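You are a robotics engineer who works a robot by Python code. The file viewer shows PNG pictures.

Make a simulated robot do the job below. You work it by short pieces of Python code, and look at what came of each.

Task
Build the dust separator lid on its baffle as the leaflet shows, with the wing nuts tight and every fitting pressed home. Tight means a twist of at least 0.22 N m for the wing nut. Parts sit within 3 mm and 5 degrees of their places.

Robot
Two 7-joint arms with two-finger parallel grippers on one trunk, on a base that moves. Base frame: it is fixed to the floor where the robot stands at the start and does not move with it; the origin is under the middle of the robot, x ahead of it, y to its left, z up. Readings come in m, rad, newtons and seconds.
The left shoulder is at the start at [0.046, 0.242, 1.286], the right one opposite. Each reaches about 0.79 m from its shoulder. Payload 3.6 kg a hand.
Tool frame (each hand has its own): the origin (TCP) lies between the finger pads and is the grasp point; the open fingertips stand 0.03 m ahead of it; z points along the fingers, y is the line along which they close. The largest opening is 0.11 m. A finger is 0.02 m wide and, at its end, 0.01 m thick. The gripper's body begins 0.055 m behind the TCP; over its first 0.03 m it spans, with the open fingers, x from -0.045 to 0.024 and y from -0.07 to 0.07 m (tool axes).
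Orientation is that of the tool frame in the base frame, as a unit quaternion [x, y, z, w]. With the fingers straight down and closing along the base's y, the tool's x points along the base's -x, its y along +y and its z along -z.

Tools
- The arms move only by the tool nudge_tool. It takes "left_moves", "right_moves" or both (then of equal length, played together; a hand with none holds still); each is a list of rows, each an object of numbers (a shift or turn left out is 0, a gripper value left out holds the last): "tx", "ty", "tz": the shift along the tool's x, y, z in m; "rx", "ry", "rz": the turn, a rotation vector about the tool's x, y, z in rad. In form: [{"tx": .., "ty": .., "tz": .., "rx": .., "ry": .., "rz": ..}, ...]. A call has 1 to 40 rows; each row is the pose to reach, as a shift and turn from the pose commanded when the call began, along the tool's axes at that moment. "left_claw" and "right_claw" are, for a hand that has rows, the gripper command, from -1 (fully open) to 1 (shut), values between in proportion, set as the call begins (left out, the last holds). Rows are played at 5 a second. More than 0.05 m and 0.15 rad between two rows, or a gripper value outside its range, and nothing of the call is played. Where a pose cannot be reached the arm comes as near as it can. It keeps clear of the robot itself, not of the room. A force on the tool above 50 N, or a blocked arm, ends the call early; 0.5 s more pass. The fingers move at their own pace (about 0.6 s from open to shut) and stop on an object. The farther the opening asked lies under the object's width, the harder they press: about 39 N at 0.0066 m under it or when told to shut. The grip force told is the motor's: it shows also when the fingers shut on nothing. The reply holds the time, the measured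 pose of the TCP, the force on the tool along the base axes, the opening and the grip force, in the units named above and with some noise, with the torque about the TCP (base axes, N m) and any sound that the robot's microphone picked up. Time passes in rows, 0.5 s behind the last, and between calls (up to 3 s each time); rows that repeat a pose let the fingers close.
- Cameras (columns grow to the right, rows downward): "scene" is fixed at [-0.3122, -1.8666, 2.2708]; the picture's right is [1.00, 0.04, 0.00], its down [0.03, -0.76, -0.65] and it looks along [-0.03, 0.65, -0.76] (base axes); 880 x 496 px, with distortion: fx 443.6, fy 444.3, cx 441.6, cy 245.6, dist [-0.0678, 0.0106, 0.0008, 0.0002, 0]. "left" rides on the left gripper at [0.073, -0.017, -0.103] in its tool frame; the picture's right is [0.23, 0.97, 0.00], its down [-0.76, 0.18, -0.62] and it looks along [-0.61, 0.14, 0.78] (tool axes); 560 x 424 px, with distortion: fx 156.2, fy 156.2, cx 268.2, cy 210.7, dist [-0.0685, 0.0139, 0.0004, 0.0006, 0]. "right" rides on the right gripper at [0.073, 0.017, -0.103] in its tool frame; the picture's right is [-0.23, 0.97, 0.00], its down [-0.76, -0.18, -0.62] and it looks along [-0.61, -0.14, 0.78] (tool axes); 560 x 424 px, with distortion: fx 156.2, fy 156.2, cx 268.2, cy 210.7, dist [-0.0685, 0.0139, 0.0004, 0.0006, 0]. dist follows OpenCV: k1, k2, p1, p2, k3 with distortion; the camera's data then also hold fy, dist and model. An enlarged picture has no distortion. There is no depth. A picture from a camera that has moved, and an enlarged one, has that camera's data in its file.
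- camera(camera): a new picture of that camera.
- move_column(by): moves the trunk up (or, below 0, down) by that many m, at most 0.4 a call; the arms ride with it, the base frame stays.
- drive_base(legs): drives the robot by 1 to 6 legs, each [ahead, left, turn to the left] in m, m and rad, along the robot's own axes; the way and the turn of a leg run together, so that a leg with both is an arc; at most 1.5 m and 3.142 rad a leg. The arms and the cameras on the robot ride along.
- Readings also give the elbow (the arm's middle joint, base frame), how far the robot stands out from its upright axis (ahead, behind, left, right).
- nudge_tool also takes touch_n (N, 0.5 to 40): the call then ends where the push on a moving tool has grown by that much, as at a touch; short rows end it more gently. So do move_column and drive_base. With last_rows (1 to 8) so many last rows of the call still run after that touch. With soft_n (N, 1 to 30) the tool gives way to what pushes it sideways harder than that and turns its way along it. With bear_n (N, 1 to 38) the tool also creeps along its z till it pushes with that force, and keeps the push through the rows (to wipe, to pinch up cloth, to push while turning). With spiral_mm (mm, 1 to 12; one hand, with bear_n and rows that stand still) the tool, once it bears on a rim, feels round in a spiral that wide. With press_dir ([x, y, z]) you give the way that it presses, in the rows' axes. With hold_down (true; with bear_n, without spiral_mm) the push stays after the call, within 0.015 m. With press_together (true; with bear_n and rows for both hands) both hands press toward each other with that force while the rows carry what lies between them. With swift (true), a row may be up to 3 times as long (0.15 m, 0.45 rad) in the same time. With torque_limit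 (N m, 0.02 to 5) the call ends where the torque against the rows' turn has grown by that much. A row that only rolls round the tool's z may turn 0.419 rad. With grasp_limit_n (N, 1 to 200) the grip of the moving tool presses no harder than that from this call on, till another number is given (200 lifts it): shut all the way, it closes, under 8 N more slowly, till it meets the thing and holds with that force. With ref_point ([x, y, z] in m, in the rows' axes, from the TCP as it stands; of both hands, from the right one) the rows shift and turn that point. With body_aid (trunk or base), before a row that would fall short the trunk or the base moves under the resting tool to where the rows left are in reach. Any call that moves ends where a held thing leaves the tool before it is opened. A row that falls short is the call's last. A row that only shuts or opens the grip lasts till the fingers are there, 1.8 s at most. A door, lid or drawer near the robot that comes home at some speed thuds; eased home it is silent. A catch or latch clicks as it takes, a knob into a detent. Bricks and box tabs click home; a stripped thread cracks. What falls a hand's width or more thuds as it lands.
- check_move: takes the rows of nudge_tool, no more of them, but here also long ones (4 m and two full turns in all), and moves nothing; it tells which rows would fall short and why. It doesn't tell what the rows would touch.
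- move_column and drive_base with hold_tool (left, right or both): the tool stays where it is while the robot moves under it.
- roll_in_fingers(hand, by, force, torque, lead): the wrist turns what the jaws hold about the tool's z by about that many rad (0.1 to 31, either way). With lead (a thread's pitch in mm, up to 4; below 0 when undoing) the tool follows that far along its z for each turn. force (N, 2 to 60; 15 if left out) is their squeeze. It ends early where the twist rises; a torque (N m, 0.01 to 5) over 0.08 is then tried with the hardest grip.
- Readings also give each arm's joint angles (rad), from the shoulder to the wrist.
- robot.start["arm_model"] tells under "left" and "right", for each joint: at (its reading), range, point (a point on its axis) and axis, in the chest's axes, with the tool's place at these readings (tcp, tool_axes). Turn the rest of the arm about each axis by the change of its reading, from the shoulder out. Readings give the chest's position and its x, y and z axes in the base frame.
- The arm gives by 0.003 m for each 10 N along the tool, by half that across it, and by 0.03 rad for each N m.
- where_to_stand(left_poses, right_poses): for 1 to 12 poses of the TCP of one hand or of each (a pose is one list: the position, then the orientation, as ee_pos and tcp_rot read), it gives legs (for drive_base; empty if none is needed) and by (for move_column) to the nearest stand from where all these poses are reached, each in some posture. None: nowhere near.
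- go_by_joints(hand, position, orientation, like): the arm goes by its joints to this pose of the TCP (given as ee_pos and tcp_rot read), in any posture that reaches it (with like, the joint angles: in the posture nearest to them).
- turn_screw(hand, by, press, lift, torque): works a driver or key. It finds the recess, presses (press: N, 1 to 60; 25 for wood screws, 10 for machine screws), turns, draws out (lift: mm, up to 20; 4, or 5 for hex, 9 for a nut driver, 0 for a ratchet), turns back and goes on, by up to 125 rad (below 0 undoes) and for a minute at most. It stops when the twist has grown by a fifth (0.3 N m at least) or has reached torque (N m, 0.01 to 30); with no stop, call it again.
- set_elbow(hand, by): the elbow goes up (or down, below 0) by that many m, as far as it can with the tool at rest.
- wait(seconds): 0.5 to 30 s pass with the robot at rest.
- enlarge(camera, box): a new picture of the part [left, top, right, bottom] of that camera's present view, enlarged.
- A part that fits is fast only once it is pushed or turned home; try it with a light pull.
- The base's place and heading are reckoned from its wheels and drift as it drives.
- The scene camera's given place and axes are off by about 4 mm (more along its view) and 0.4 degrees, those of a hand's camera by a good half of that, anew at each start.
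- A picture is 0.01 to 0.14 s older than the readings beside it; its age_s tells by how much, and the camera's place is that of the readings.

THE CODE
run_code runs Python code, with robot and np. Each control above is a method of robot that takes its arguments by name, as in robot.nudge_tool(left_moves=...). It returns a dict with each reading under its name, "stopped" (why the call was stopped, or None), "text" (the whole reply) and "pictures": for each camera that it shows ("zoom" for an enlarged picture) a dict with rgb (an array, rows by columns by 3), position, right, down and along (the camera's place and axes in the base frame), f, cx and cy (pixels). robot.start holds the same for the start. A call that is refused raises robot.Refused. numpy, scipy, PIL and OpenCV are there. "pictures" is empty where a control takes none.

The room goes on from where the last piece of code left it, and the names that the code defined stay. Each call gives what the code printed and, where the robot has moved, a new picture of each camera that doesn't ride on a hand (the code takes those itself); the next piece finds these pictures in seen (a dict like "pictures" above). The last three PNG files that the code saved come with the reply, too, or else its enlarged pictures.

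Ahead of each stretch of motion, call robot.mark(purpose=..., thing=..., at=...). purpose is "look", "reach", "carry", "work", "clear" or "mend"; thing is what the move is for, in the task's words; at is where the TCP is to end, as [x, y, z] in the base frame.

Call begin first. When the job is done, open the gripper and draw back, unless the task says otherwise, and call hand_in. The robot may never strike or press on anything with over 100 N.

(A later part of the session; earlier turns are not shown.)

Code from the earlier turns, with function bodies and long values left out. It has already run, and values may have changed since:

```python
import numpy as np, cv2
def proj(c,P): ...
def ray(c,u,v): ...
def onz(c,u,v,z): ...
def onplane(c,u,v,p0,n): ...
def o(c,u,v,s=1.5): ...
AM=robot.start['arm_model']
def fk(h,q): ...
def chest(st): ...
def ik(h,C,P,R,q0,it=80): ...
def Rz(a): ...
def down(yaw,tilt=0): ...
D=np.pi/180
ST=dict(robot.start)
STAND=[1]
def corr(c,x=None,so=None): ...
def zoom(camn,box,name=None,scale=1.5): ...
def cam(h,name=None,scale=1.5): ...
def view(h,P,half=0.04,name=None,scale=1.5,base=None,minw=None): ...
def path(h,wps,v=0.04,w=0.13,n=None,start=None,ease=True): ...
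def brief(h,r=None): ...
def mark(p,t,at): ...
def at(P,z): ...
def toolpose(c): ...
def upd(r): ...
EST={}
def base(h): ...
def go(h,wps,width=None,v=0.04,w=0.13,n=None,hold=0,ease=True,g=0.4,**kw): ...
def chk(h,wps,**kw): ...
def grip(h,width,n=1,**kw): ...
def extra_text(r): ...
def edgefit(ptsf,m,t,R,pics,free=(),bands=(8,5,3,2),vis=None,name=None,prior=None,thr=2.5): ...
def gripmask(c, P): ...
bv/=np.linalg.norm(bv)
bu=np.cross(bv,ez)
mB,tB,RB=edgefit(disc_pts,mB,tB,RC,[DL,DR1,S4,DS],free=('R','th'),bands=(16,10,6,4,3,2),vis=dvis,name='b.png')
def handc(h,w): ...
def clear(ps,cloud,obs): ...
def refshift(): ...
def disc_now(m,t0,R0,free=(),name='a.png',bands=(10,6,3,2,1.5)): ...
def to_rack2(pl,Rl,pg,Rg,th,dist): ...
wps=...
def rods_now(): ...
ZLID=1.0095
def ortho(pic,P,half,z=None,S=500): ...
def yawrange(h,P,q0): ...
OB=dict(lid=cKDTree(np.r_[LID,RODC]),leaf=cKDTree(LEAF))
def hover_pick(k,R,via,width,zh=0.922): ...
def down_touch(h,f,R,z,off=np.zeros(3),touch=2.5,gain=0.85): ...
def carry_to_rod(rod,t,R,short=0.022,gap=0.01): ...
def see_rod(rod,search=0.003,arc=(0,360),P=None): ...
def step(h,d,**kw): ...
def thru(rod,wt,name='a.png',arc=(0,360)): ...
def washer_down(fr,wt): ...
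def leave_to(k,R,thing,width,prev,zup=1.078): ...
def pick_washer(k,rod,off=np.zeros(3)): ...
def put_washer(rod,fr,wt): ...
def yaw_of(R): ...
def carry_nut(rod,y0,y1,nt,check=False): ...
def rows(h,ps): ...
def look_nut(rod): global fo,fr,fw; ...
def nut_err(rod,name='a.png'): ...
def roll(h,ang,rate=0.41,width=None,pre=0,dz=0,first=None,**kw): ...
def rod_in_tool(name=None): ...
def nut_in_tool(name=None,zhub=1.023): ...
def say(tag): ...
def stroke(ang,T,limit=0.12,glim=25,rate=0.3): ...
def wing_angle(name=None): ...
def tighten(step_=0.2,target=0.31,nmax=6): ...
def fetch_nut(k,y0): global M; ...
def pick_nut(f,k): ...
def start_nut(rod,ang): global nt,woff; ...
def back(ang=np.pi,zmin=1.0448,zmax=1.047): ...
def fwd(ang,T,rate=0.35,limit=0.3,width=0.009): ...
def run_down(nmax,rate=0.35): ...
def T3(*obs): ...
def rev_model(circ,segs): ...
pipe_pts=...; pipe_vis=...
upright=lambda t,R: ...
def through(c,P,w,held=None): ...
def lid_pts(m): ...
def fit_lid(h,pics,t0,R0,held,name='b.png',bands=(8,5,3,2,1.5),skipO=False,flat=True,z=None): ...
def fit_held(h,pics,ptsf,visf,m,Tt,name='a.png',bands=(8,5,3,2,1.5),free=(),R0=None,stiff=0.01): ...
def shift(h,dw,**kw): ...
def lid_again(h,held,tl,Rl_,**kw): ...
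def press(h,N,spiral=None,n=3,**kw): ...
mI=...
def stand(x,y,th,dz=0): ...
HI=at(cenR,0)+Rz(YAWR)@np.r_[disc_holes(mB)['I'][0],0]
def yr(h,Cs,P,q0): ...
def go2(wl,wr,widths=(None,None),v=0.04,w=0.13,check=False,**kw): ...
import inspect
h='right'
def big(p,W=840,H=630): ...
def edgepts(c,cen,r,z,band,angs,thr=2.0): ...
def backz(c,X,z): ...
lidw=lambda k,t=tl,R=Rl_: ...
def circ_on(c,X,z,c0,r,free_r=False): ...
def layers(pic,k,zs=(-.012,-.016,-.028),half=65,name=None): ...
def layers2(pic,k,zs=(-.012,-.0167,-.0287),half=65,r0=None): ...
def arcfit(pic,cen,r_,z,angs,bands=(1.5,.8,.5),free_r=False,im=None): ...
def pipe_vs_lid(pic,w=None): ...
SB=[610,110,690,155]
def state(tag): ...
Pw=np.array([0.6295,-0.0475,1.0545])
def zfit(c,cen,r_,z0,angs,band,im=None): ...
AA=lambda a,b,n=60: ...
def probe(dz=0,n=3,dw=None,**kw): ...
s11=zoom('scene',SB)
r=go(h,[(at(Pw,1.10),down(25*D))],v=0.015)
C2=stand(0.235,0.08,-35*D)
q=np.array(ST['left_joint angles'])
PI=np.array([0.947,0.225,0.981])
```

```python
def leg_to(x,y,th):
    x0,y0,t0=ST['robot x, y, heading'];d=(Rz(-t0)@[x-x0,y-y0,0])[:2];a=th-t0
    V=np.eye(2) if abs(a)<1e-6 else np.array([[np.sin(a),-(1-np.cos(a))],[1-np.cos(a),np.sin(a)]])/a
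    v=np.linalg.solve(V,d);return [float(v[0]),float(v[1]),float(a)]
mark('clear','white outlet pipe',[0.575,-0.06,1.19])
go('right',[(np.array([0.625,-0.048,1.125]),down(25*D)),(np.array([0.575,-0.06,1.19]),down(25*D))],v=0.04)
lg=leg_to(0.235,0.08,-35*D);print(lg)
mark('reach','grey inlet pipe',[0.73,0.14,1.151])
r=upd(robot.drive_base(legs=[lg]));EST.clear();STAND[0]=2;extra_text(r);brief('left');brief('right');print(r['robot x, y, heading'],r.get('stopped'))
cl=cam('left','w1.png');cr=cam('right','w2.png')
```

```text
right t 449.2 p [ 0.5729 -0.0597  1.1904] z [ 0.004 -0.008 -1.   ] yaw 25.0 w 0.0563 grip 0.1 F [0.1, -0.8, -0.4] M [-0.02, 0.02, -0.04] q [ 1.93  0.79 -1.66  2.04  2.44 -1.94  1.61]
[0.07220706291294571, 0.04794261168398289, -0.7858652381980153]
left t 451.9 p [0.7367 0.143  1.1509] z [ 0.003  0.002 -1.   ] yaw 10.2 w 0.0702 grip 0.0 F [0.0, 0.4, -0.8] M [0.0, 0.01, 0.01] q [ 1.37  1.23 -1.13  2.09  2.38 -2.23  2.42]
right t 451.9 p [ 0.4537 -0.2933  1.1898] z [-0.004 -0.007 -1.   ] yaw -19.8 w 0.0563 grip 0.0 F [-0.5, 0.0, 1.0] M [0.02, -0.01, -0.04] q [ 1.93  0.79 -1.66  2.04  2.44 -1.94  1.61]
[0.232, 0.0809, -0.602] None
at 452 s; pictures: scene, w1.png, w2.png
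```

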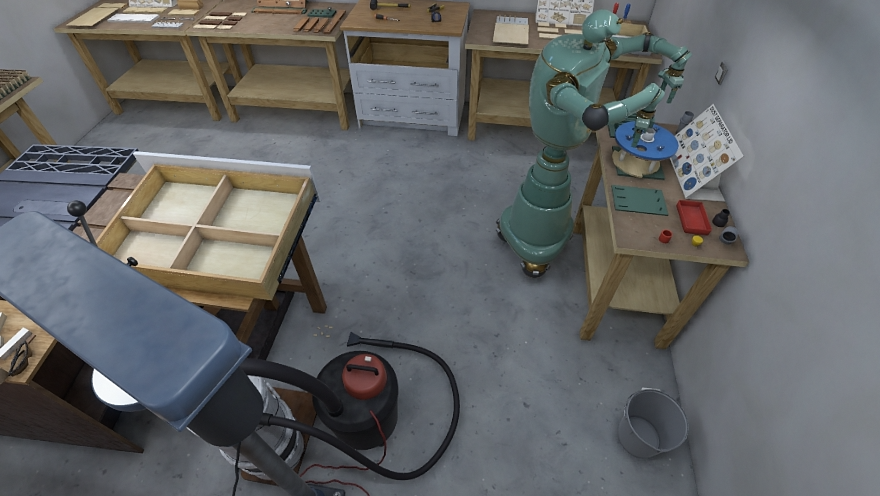

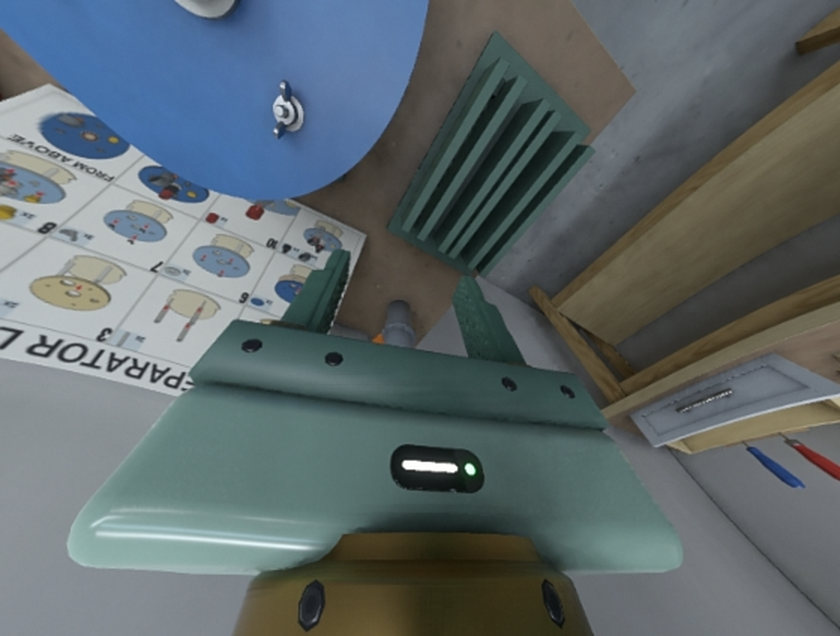

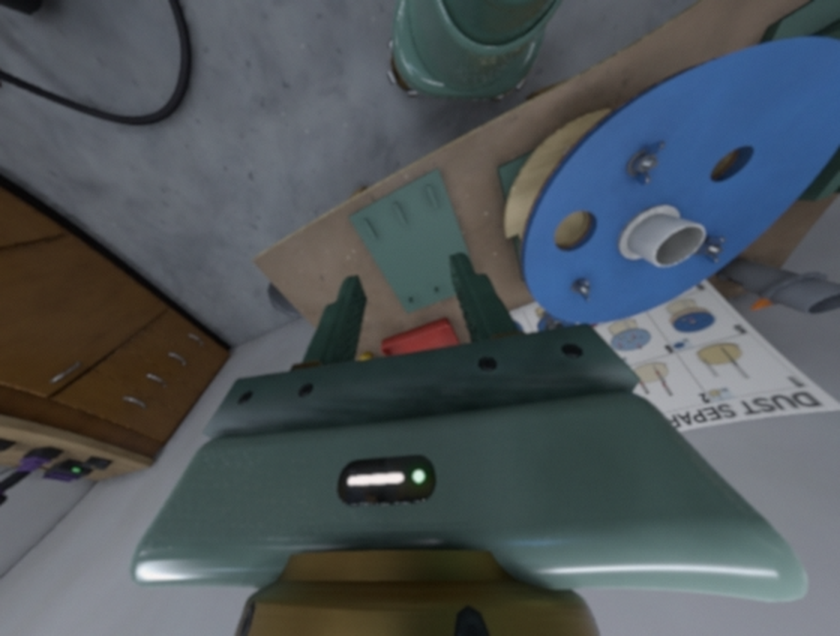

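```python
OW=np.array([0.6295,-0.0472,ZLID]);YW=-96.35*D   # lid in the scene camera's (stand 1) frame
z1_=view('right',OW,0.17);z2_=view('right',at(HI,ZLID),0.09);z3_=zoom('left',[0,0,320,160])
def lidfit(pics,t0,R0,held={},name='b.png',bands=(14,8,5,3,2,1.5),extra=None):
    def vis(m,t,R,c,P):
        Q=(P-t)@R;ok=(Q[:,2]>-.001)&gripmask(c,P)&through(c,P,ST.get(c['name']+'_width',0),held.get(c['name']))&(np.linalg.norm(Q[:,:2],axis=1)>.03)
        a=c['position'];X=P[:,None]+np.linspace(0,1,120)[None,:,None]*(a-P)[:,None]
        for (cx,cy,z1,r_) in [(0,0,.046,.028),(0,0,.006,.034)]+(extra or []):
            cw=t+R@[cx,cy,0];ok&=~((np.hypot(X[...,0]-cw[0],X[...,1]-cw[1])<r_)&(X[...,2]<t[2]+z1)).any(1)
        return ok
    pr=lambda t,R:np.r_[R[0,2]/.002,R[1,2]/.002,(t[2]-ZLID)/.0007]
    _,t,R=edgefit(lid_pts,mB,t0,R0,pics,bands=bands,vis=vis,name=name,prior=pr)
    print('lid',t.round(4),'n',R[:,2].round(4),'yaw %.2f'%np.degrees(np.arctan2(R[1,0],R[0,0])));return t,R
t2,R2=lidfit([z1_,z2_],OW,Rz(YW),name='a.png')
t2l,R2l=lidfit([z3_],t2,R2,name='b.png')
```

```text
fit n [148, 55] med px 0.23
lid [ 0.6284 -0.0483  1.0116] n [-1.9e-03  4.0e-04  1.0e+00] yaw -96.44
fit n [53] med px 0.02
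lid [ 0.6292 -0.0482  1.0106] n [-1.e-04  2.e-04  1.e+00] yaw -96.51
at 452 s; pictures: a.png, b.png
```

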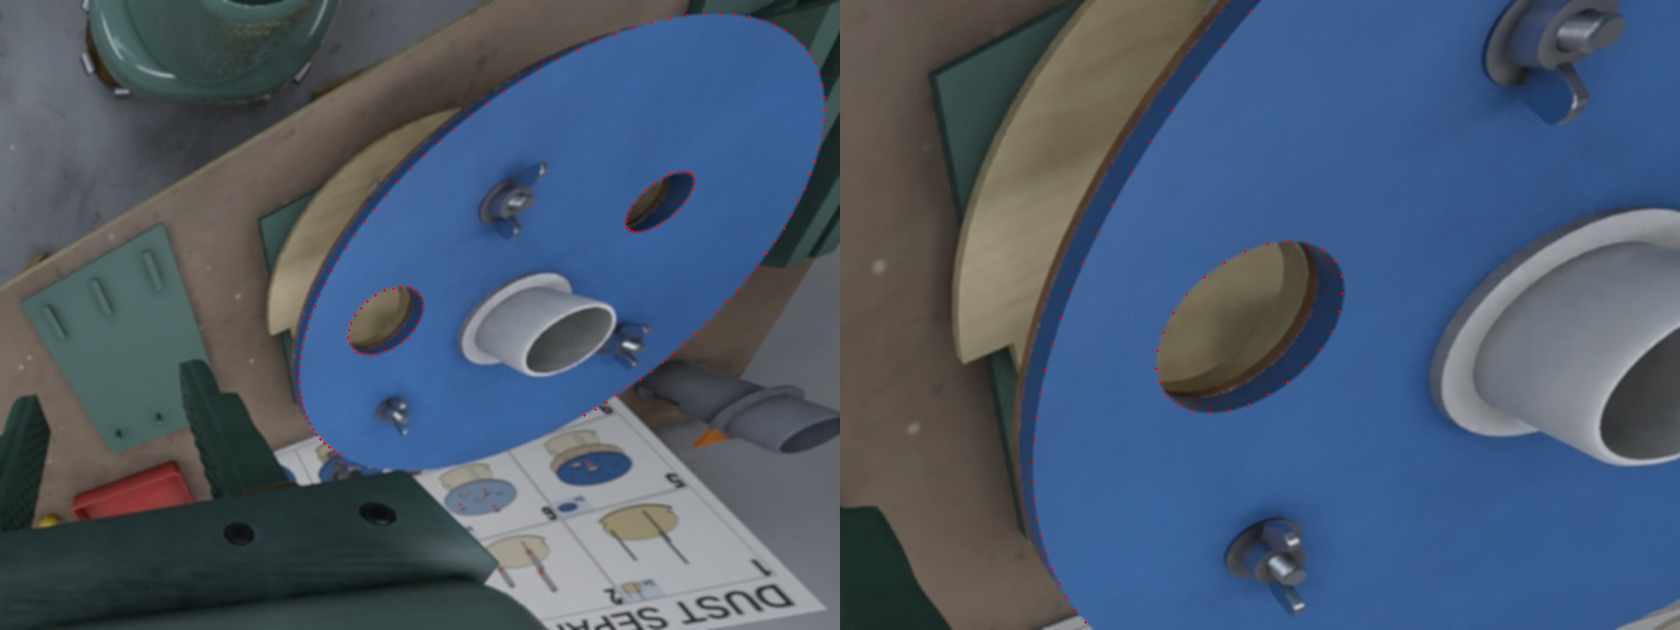

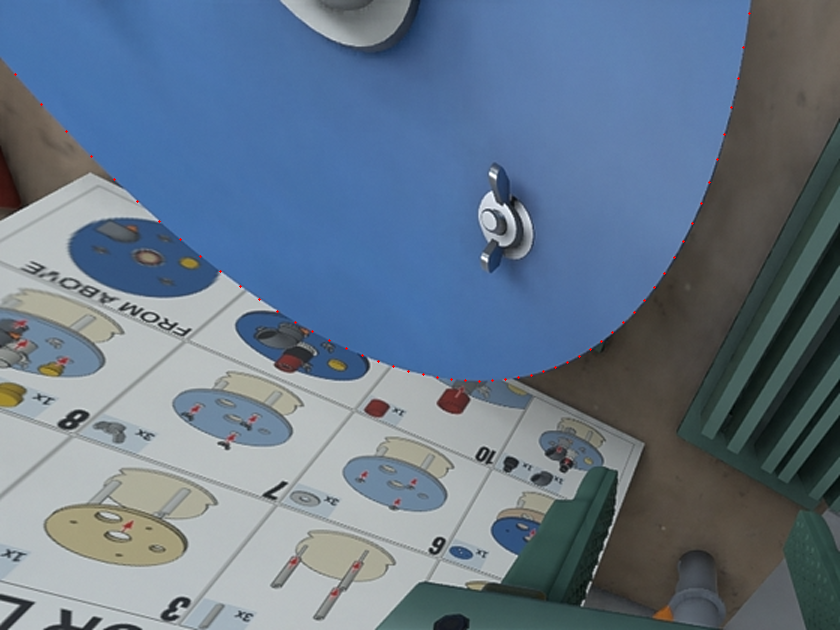

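```python
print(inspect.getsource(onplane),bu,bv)
sc=corr(seen['scene'])
for u_ in (1.0,1.02,1.05):
    d_=ray(sc,721,72);s_=(u_-sc['position']@bu)/(d_@bu);print('switch',(sc['position']+s_*d_).round(3))
wz=zoom('scene',[670,40,760,140],'w1.png',1.0)
h='left'
wps=[(np.array([0.88,0.205,1.12]),down(3*D)),(at(PI,1.045),down(0))]
chk(h,wps)
```

```text
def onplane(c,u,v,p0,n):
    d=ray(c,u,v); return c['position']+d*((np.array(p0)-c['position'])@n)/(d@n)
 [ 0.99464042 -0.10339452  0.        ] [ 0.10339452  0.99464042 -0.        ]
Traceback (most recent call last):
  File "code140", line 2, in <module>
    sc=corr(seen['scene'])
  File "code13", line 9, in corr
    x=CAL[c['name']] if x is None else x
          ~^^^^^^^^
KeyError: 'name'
at 452 s; pictures: none, as the robot has not moved
```

```python
sc=corr(cam('scene'))
for u_ in (1.0,1.02,1.05):
    d_=ray(sc,721,72);s_=(u_-sc['position']@bu)/(d_@bu);print('switch',(sc['position']+s_*d_).round(3))
wz=zoom('scene',[670,40,760,140],'w1.png',1.0)
h='left'
wps=[(np.array([0.88,0.205,1.12]),down(3*D)),(at(PI,1.045),down(0))]
chk(h,wps)
```

```text
switch [1.033 0.261 1.215]
switch [1.057 0.299 1.196]
switch [1.093 0.356 1.168]
every row is in reach
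at 452 s; pictures: scene, w1.png
```

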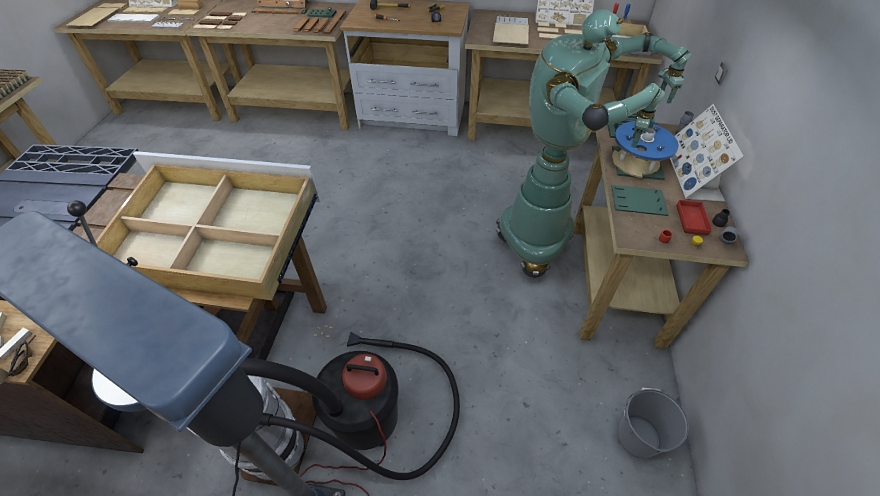

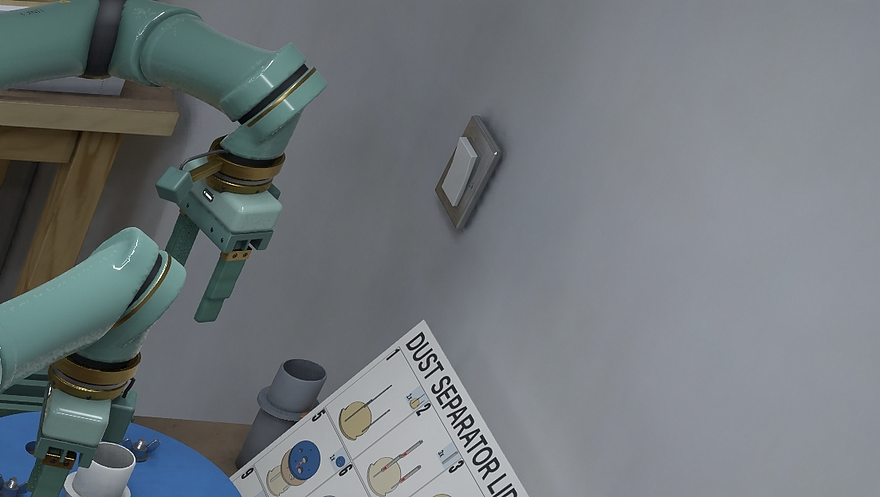

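```python
cw=corr(wz)
for yy in (0.12,0.143,0.18):
    print(yy,onplane(cw,327,85,[0,yy,0],np.array([0,1.,0])).round(3),onplane(cw,290,45,[0,yy,0],np.array([0,1.,0])).round(3),onplane(cw,283,160,[0,yy,0],np.array([0,1.,0])).round(3))
fz=zoom('scene',[640,320,780,496],'w2.png',1.0)
for hh in ('left','right'):
    c_=corr(cam(hh));print(hh,proj(c_,np.array([[1.05,0.29,1.2]])).round())
Cc=chest(ST);pp,RR,pts,axs=fk('left',np.array(ST['left_joint angles']))
print((Cc[0]+pts@Cc[1].T).round(3));print((axs@Cc[1].T).round(2))
rz=zoom('right',[440,250,560,400],'w3.png')
```

```text
0.12 [0.772 0.12  1.362] [0.721 0.12  1.399] [0.762 0.12  1.287]
0.143 [0.785 0.143 1.351] [0.733 0.143 1.389] [0.774 0.143 1.275]
0.18 [0.805 0.18  1.334] [0.752 0.18  1.373] [0.794 0.18  1.257]
left [[274. 353.]]
right [[1603.  455.]]
[[0.365 0.198 1.302]
 [0.404 0.254 1.302]
 [0.478 0.31  1.294]
 [0.67  0.417 1.281]
 [0.711 0.332 1.3  ]
 [0.736 0.142 1.342]
 [0.736 0.142 1.287]]
[[-0.57 -0.82  0.  ]
 [ 0.22 -0.15  0.97]
 [-0.8  -0.6   0.09]
 [ 0.05 -0.21 -0.98]
 [-0.13  0.97 -0.21]
 [-0.68  0.53  0.5 ]
 [-0.   -0.    1.  ]]
at 452 s; pictures: w2.png, w3.png
```

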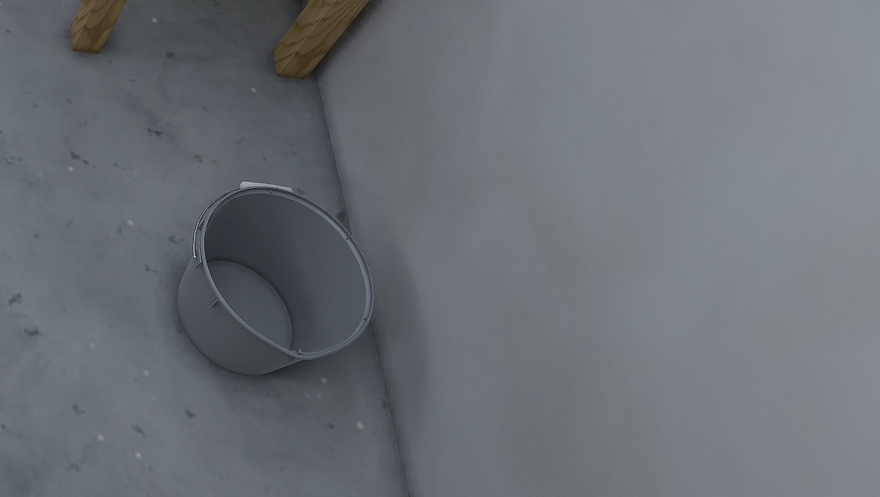

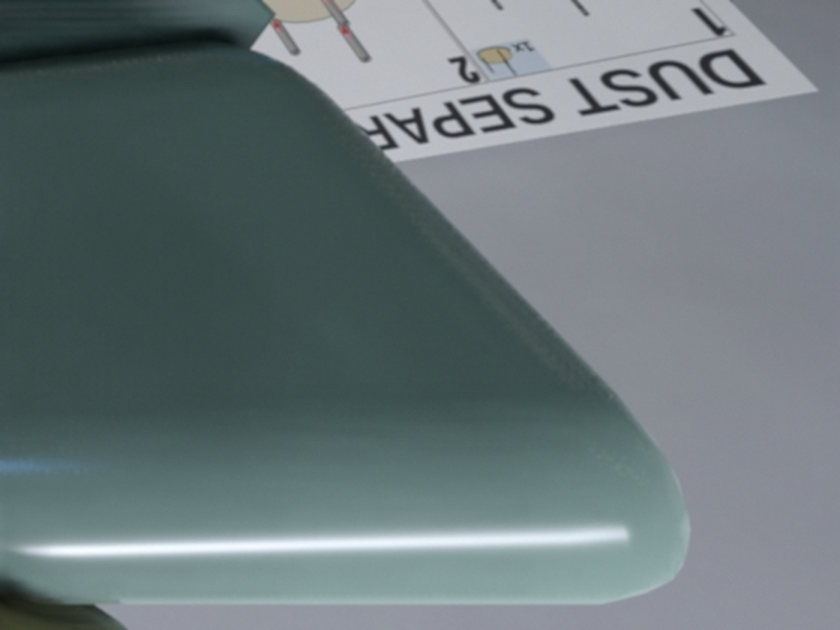

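```python
cf=corr(fz);A_=[onz(cf,u,v,0) for u,v in ((318,80),(345,205),(378,355),(408,494))];print(np.round(A_,3),[round(float(a@bu),3) for a in A_])
for u_ in (1.02,):
    for uv in ((481,116),(501,153),(459,231),(435,190),(462,137),(477,155),(455,206),(443,186)):
        d_=ray(cw,*uv);s_=(u_-cw['position']@bu)/(d_@bu);print(uv,(cw['position']+s_*d_).round(3))
print('inlet u',PI@bu)
```

```text
[[ 0.961 -0.638  0.   ]
 [ 0.93  -0.911  0.   ]
 [ 0.899 -1.192  0.   ]
 [ 0.873 -1.415  0.   ]] [1.022, 1.019, 1.017, 1.015]
(481, 116) [1.059 0.323 1.238]
(501, 153) [1.051 0.246 1.235]
(459, 231) [1.051 0.249 1.147]
(435, 190) [1.061 0.34  1.146]
(462, 137) [1.061 0.339 1.207]
(477, 155) [1.056 0.291 1.211]
(455, 206) [1.055 0.282 1.158]
(443, 186) [1.06  0.327 1.157]
inlet u 0.9186607159131334
at 452 s; pictures: none, as the robot has not moved
```

```python
PI=np.array([0.946,0.224,0.981])
mark('reach','grey inlet pipe',PI)
wps=[(np.array([0.88,0.205,1.11]),down(3*D)),(at(PI,1.04),down(0))]
r=go(h,wps,width=0.072)
iz=[view(h,at(PI,0.96),0.06),view(h,at(PI,0.93),0.09)]
mI_,tI,RI=edgefit(pipe_pts,mI,at(PI,0.990),np.eye(3),iz,vis=lambda m,t,R,c,P:pipe_vis(m,t,R,c,P)&through(c,P,.072),name='a.png',prior=upright,bands=(16,10,6,4,2,1.5))
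print(tI.round(4))
```

```text
left t 453.9 p [0.944  0.2229 1.0385] z [ 0.001 -0.003 -1.   ] yaw -0.0 w 0.0722 grip 0.1 F [0.3, 0.1, -0.5] M [0.01, -0.04, 0.01] q [ 1.14  0.99 -0.94  1.06  1.89 -1.97  1.23]
fit n [169, 161] med px 0.31
[0.9437 0.2224 0.9889]
at 454 s; pictures: scene, a.png
```

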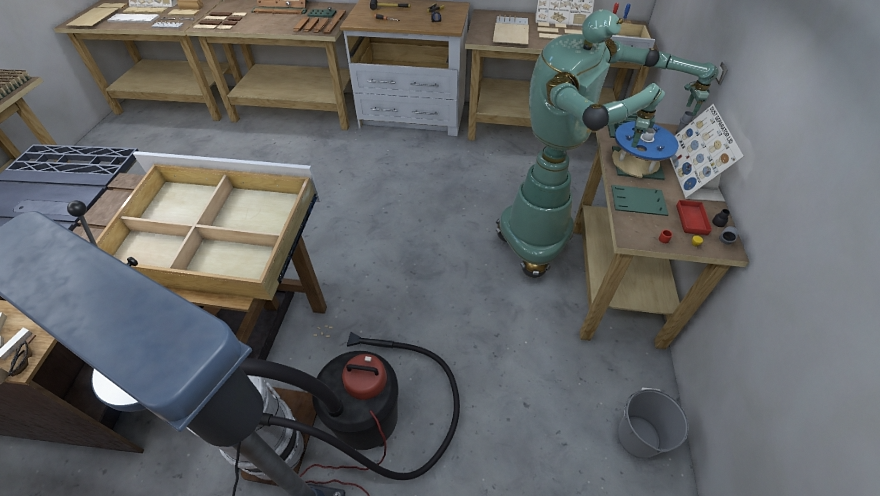

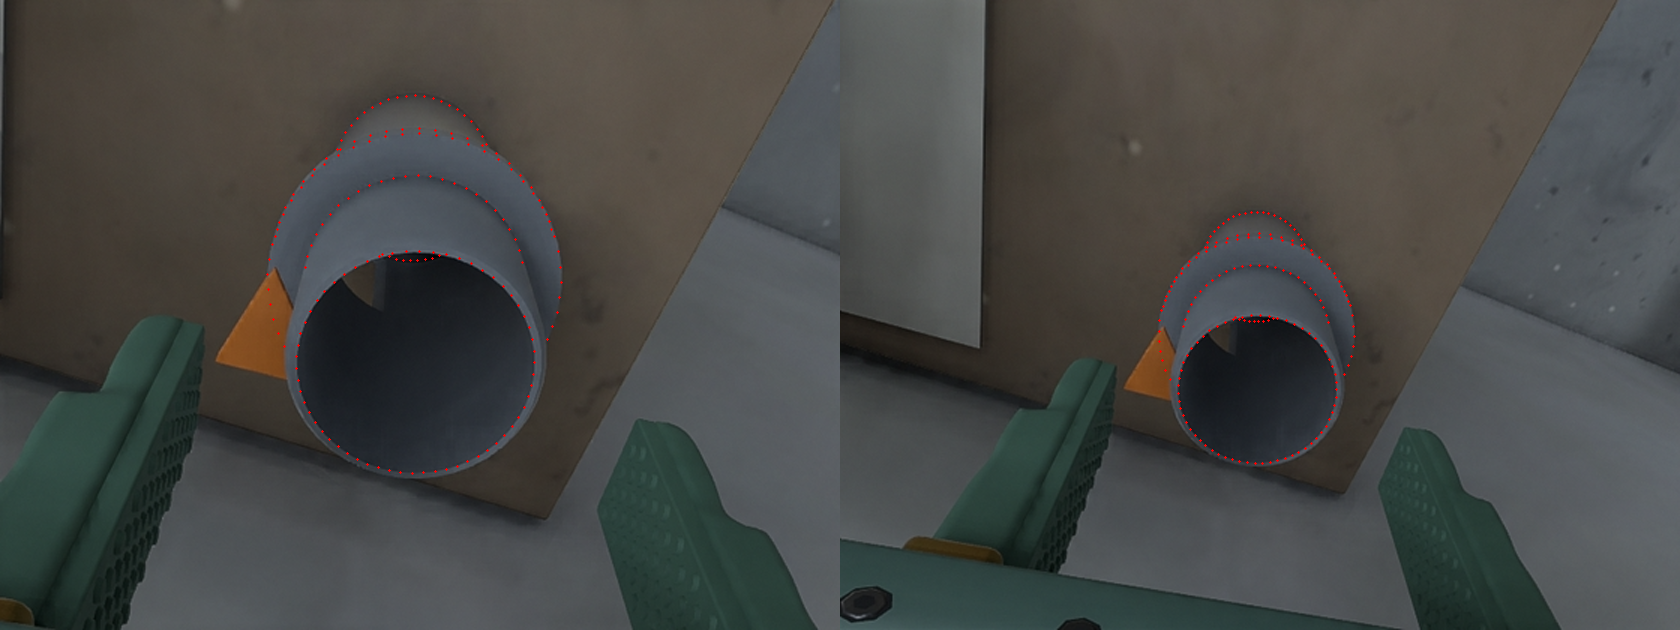

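```python
pz=view(h,at(PI,0.95)+[0.015,-0.03,0],0.03,'w1.png')
pr_=view('right',at(PI,0.95)+[0.01,-0.02,0],0.05,'w2.png')
def orange(pic):
    a=pic['rgb'].astype(float);m=((a[...,0]-a[...,2])>55)&(a[...,0]>a[...,1]*1.35);n,l,s,_=cv2.connectedComponentsWithStats(m.astype(np.uint8));return l==1+np.argmax(s[1:,4])
def pointer(pic,cen,z):
    m=orange(pic);c=corr(pic);v,u=np.nonzero(m);d=((u-c['cx'])/c['f'])[:,None]*c['right']+((v-c['cy'])/c.get('fy',c['f']))[:,None]*c['down']+c['along']
    W=c['position']+d*((z-c['position'][2])/d[:,2])[:,None];Q=W[:,:2]-cen[:2];rr=np.linalg.norm(Q,axis=1);k=rr>rr.max()-.002;k2=rr>rr.max()-.012
    return np.degrees(np.arctan2(*Q[k].mean(0)[::-1])).round(2),np.degrees(np.arctan2(*Q[k2].mean(0)[::-1])).round(2),rr.max().round(4)
for dz in (-.040,-.039,-.038,-.036): print(dz,pointer(pz,tI,tI[2]+dz),pointer(iz[0],tI,tI[2]+dz))
```

```text
-0.04 (np.float64(-57.1), np.float64(-57.32), np.float64(0.0499)) (np.float64(-57.16), np.float64(-57.49), np.float64(0.0498))
-0.039 (np.float64(-57.53), np.float64(-57.89), np.float64(0.0495)) (np.float64(-57.64), np.float64(-58.08), np.float64(0.0494))
-0.038 (np.float64(-57.97), np.float64(-58.47), np.float64(0.0492)) (np.float64(-58.1), np.float64(-58.65), np.float64(0.049))
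-0.036 (np.float64(-58.89), np.float64(-59.69), np.float64(0.0484)) (np.float64(-58.97), np.float64(-59.89), np.float64(0.0483))
at 454 s; pictures: w1.png, w2.png
```

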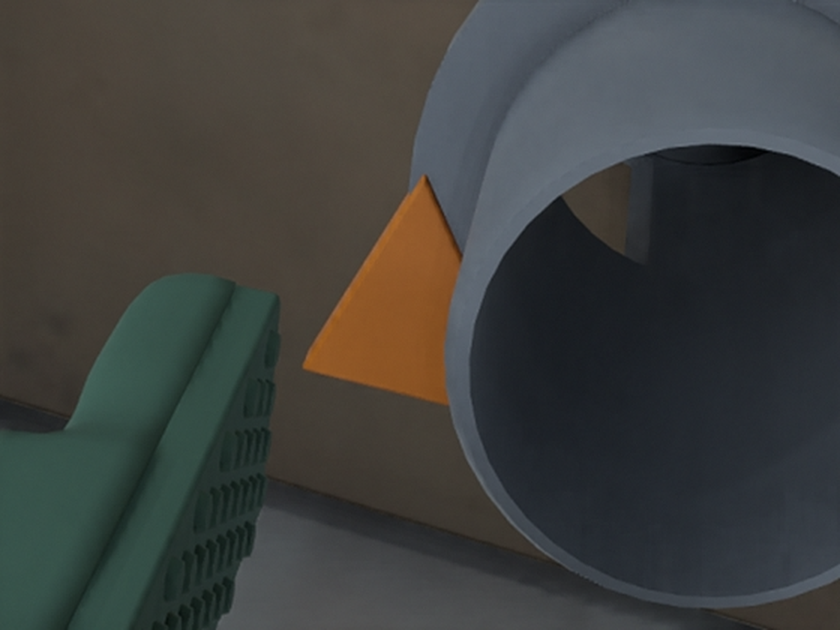

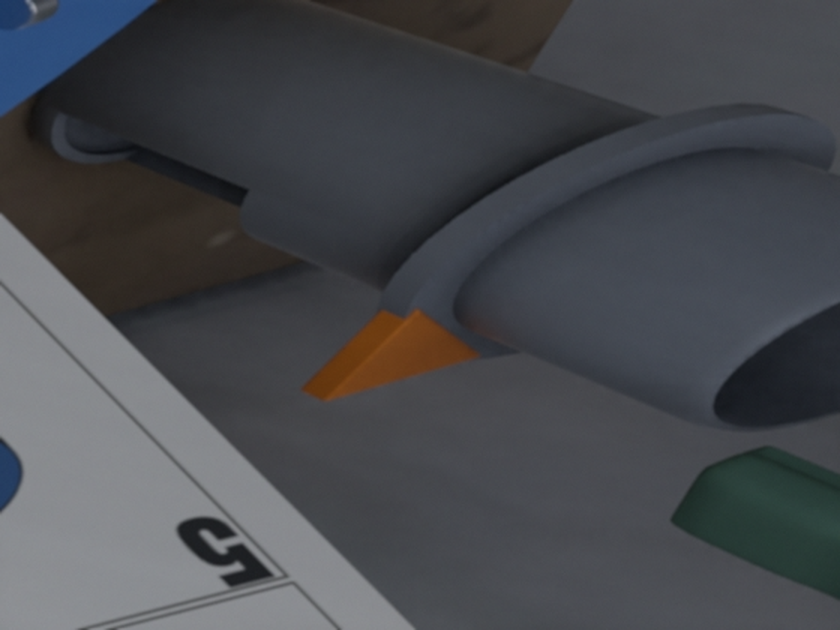

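```python
c_=corr(pz);e1_=onz(c_,*o(pz,426,176,1.5)[1:],tI[2]-.039);e2_=onz(c_,*o(pz,463,260,1.5)[1:],tI[2]-.039);d_=e2_-e1_;print('base edge normal',np.degrees(np.arctan2(d_[1],d_[0]))-90, (e1_-tI).round(4))
pc,Rc=toolpose(iz[0]);print('tool in picture',pc.round(4),'est',base(h)[0].round(4))
tgt=base(h)[0]+(tI+[0,0,-.0068]-pc);print(tgt)
r=go(h,[(tgt,down(0))],v=0.02)
iz2=[view(h,at(PI,0.97),0.05)]
_,tI2,_=edgefit(pipe_pts,mI,tI,np.eye(3),iz2,vis=lambda m,t,R,c,P:pipe_vis(m,t,R,c,P)&through(c,P,.072),name='a.png',prior=upright,bands=(12,8,5,3,2,1.5))
pc,Rc=toolpose(iz2[0]);print('top in tool mm',(Rc.T@(tI2-pc)*1e3).round(1))
```

```text
base edge normal -57.395470665198296 [ 0.0015 -0.0311 -0.039 ]
tool in picture [0.9441 0.2226 1.0384] est [0.9452 0.2235 1.0394]
[0.94487846 0.2233315  0.98303785]
left t 455.0 p [0.9443 0.2239 0.9841] z [-0.    -0.001 -1.   ] yaw -0.0 w 0.0722 grip 0.1 F [0.1, -0.1, 0.1] M [-0.01, 0.03, -0.03] q [ 1.05  0.94 -0.94  0.97  1.78 -1.81  1.11]
fit n [130] med px 0.25
top in tool mm [ 1.2 -0.4 -7.8]
at 455 s; pictures: scene, a.png
```

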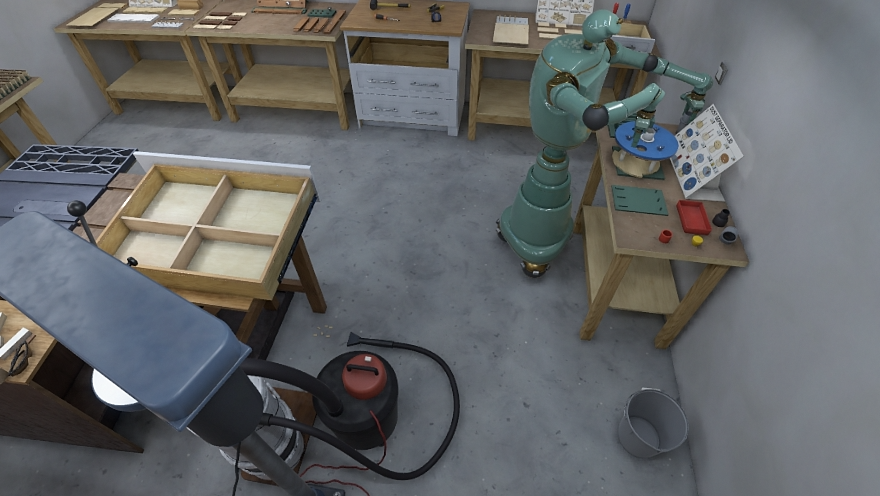

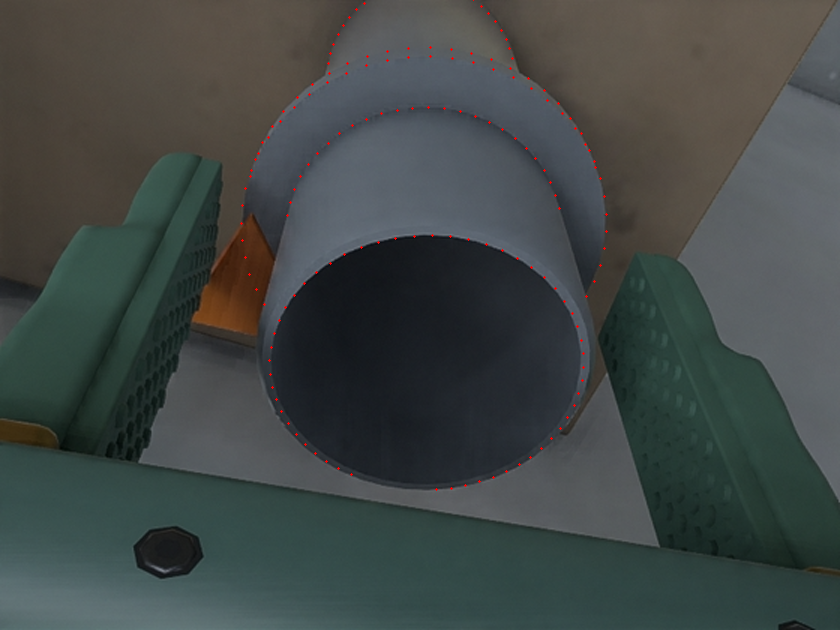

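```python
r=grip(h,0.0,n=2,grasp_limit_n=200)
iz3=[view(h,at(PI,0.97),0.05),view(h,at(PI,0.93),0.05)]
tH,RH=fit_held(h,iz3,pipe_pts,pipe_vis,mI,np.array([.0012,0,-.0078]))
pc,Rc=toolpose(iz3[0]);TI=Rc.T@(tH-pc);RIt=Rc.T@RH;print(TI,yaw_of(Rc))
```

```text
left t 456.1 p [0.9445 0.2238 0.9838] z [-0.002 -0.    -1.   ] yaw -0.0 w 0.0492 grip 38.8 F [0.8, -0.1, 0.9] M [-0.02, -0.02, -0.01] q [ 1.05  0.94 -0.94  0.97  1.78 -1.81  1.11]
fit n [121, 127] med px 0.24
held top in tool [ 1.5 -0.3 -8.6] axis in tool [ 0.0125 -0.0032 -0.9999] {}
[ 0.00154856 -0.00033178 -0.00860432] -0.02905685160706216
at 456 s; pictures: scene, a.png
```

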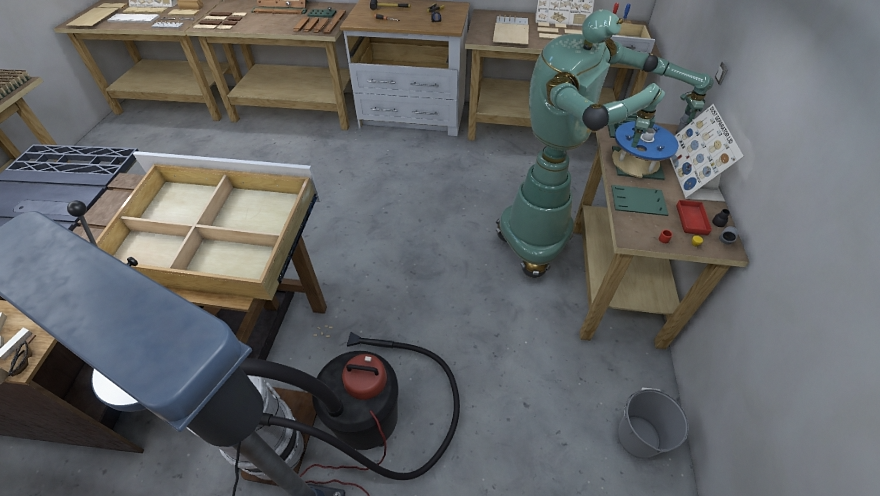

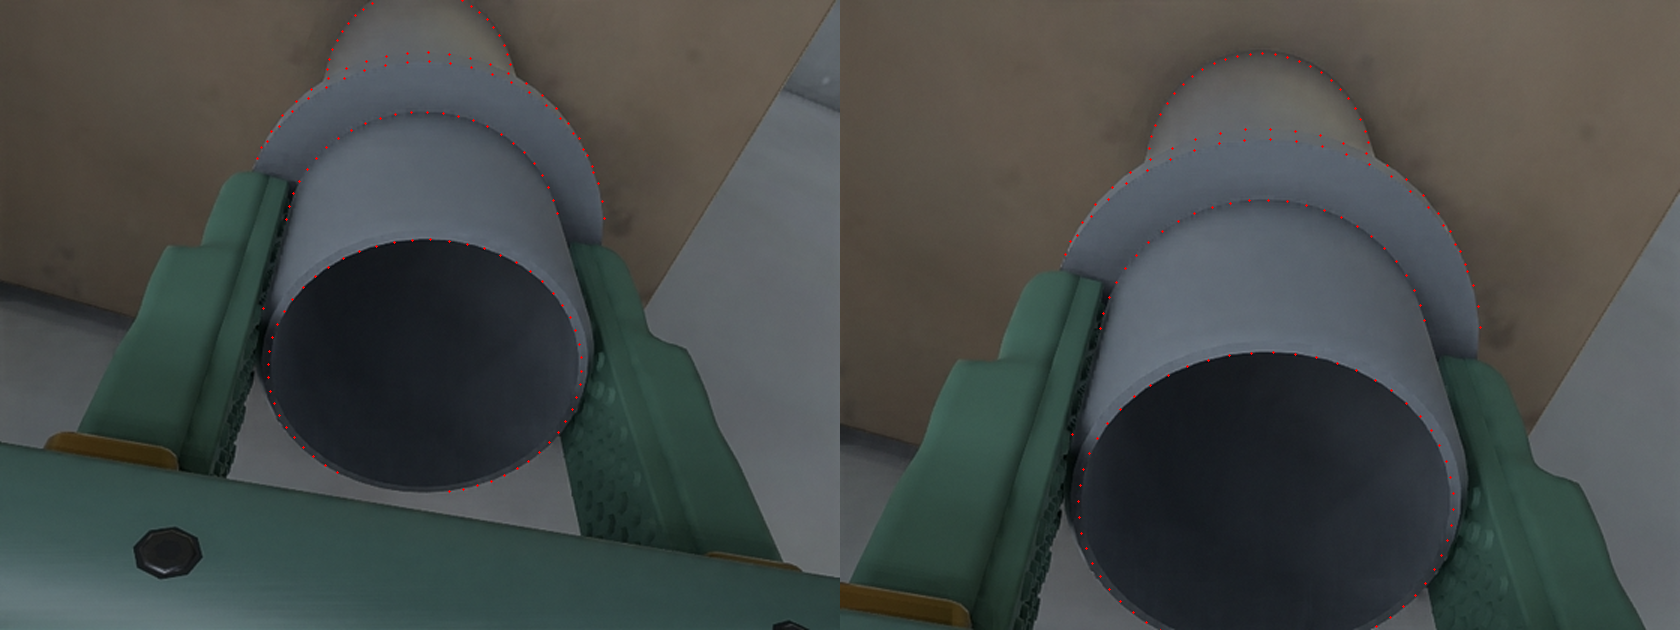

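```python
from scipy.spatial import cKDTree
def cyl(r_,z0,z1,st=.005):
    a=np.linspace(0,2*np.pi,max(8,int(2*np.pi*r_/st)),endpoint=False);z=np.linspace(z0,z1,max(2,int(abs(z1-z0)/st)+1));return np.array([[r_*np.cos(x),r_*np.sin(x),k] for x in a for k in z])
tL=np.array([0.6288,-0.0482,ZLID]);YL=-96.45*D;RL=Rz(YL)
HI2=lidw('I',tL,RL);print(HI2)
OB['white']=cKDTree(np.r_[cyl(.025,0,.045),cyl(.033,0,.005)]+tL)
OB['nuts']=cKDTree(np.vstack([cyl(.021,0,.022)+lidw(k,tL,RL) for k in 'ABC']))
held=np.r_[cyl(.025,-.008,.122),cyl(.033,.032,.037),[[-.027,-.042,.034]]]
yE=np.degrees(YL)-90+57.3
RE=down(yE*D);PE=at(HI2,1.145)-RE@[.0008,0,0]
wps=[(at(base(h)[0],1.03),down(0)),(np.array([0.885,0.215,1.135]),down(-18*D)),(np.array([0.75,0.10,1.215]),down(-62*D)),(np.array([0.62,-0.07,1.21]),down(-110*D)),(at(PE,1.18)+[.002,.004,0],down((yE+1)*D)),(PE,RE)]
ps_=path(h,wps,start=base(h));print(len(ps_),yE,clear(ps_,np.r_[held,handc(h,.05)],OB));chk(h,wps)
```

```text
[ 0.5807986  -0.12668481  1.0095    ]
21 -129.14999999999998 {'lid': 0.014, 'leaf': 0.042, 'rack': 0.118, 'white': 0.028, 'nuts': 0.039}
every row is in reach
at 456 s; pictures: scene
```

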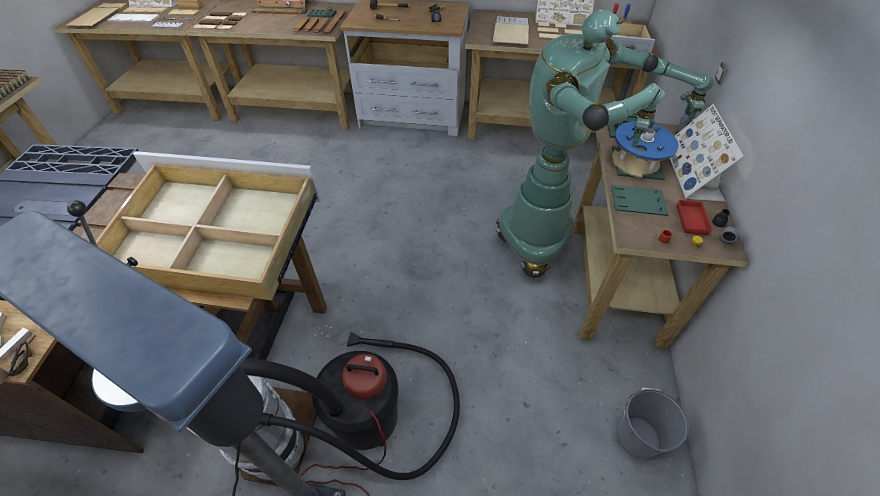

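```python
mark('carry','grey inlet pipe',at(HI2,1.046))
wps[-1]=(at(PE,1.148),RE)
r=go(h,wps)
za=view('left',at(HI2,1.02),0.075,'w1.png');zb=view('right',at(HI2,1.06),0.075,'w2.png');zc=view('scene',at(HI2,1.06),0.08,'w3.png')
```

```text
left t 461.5 p [ 0.581  -0.1268  1.1485] z [-0.004  0.007 -1.   ] yaw -128.9 w 0.0492 grip 38.4 F [-0.6, -0.2, -0.4] M [-0.01, -0.01, -0.03] q [ 1.48  0.28 -1.26  1.78  2.37 -2.37  0.7 ]
at 462 s; pictures: scene, w1.png, w2.png, w3.png
```

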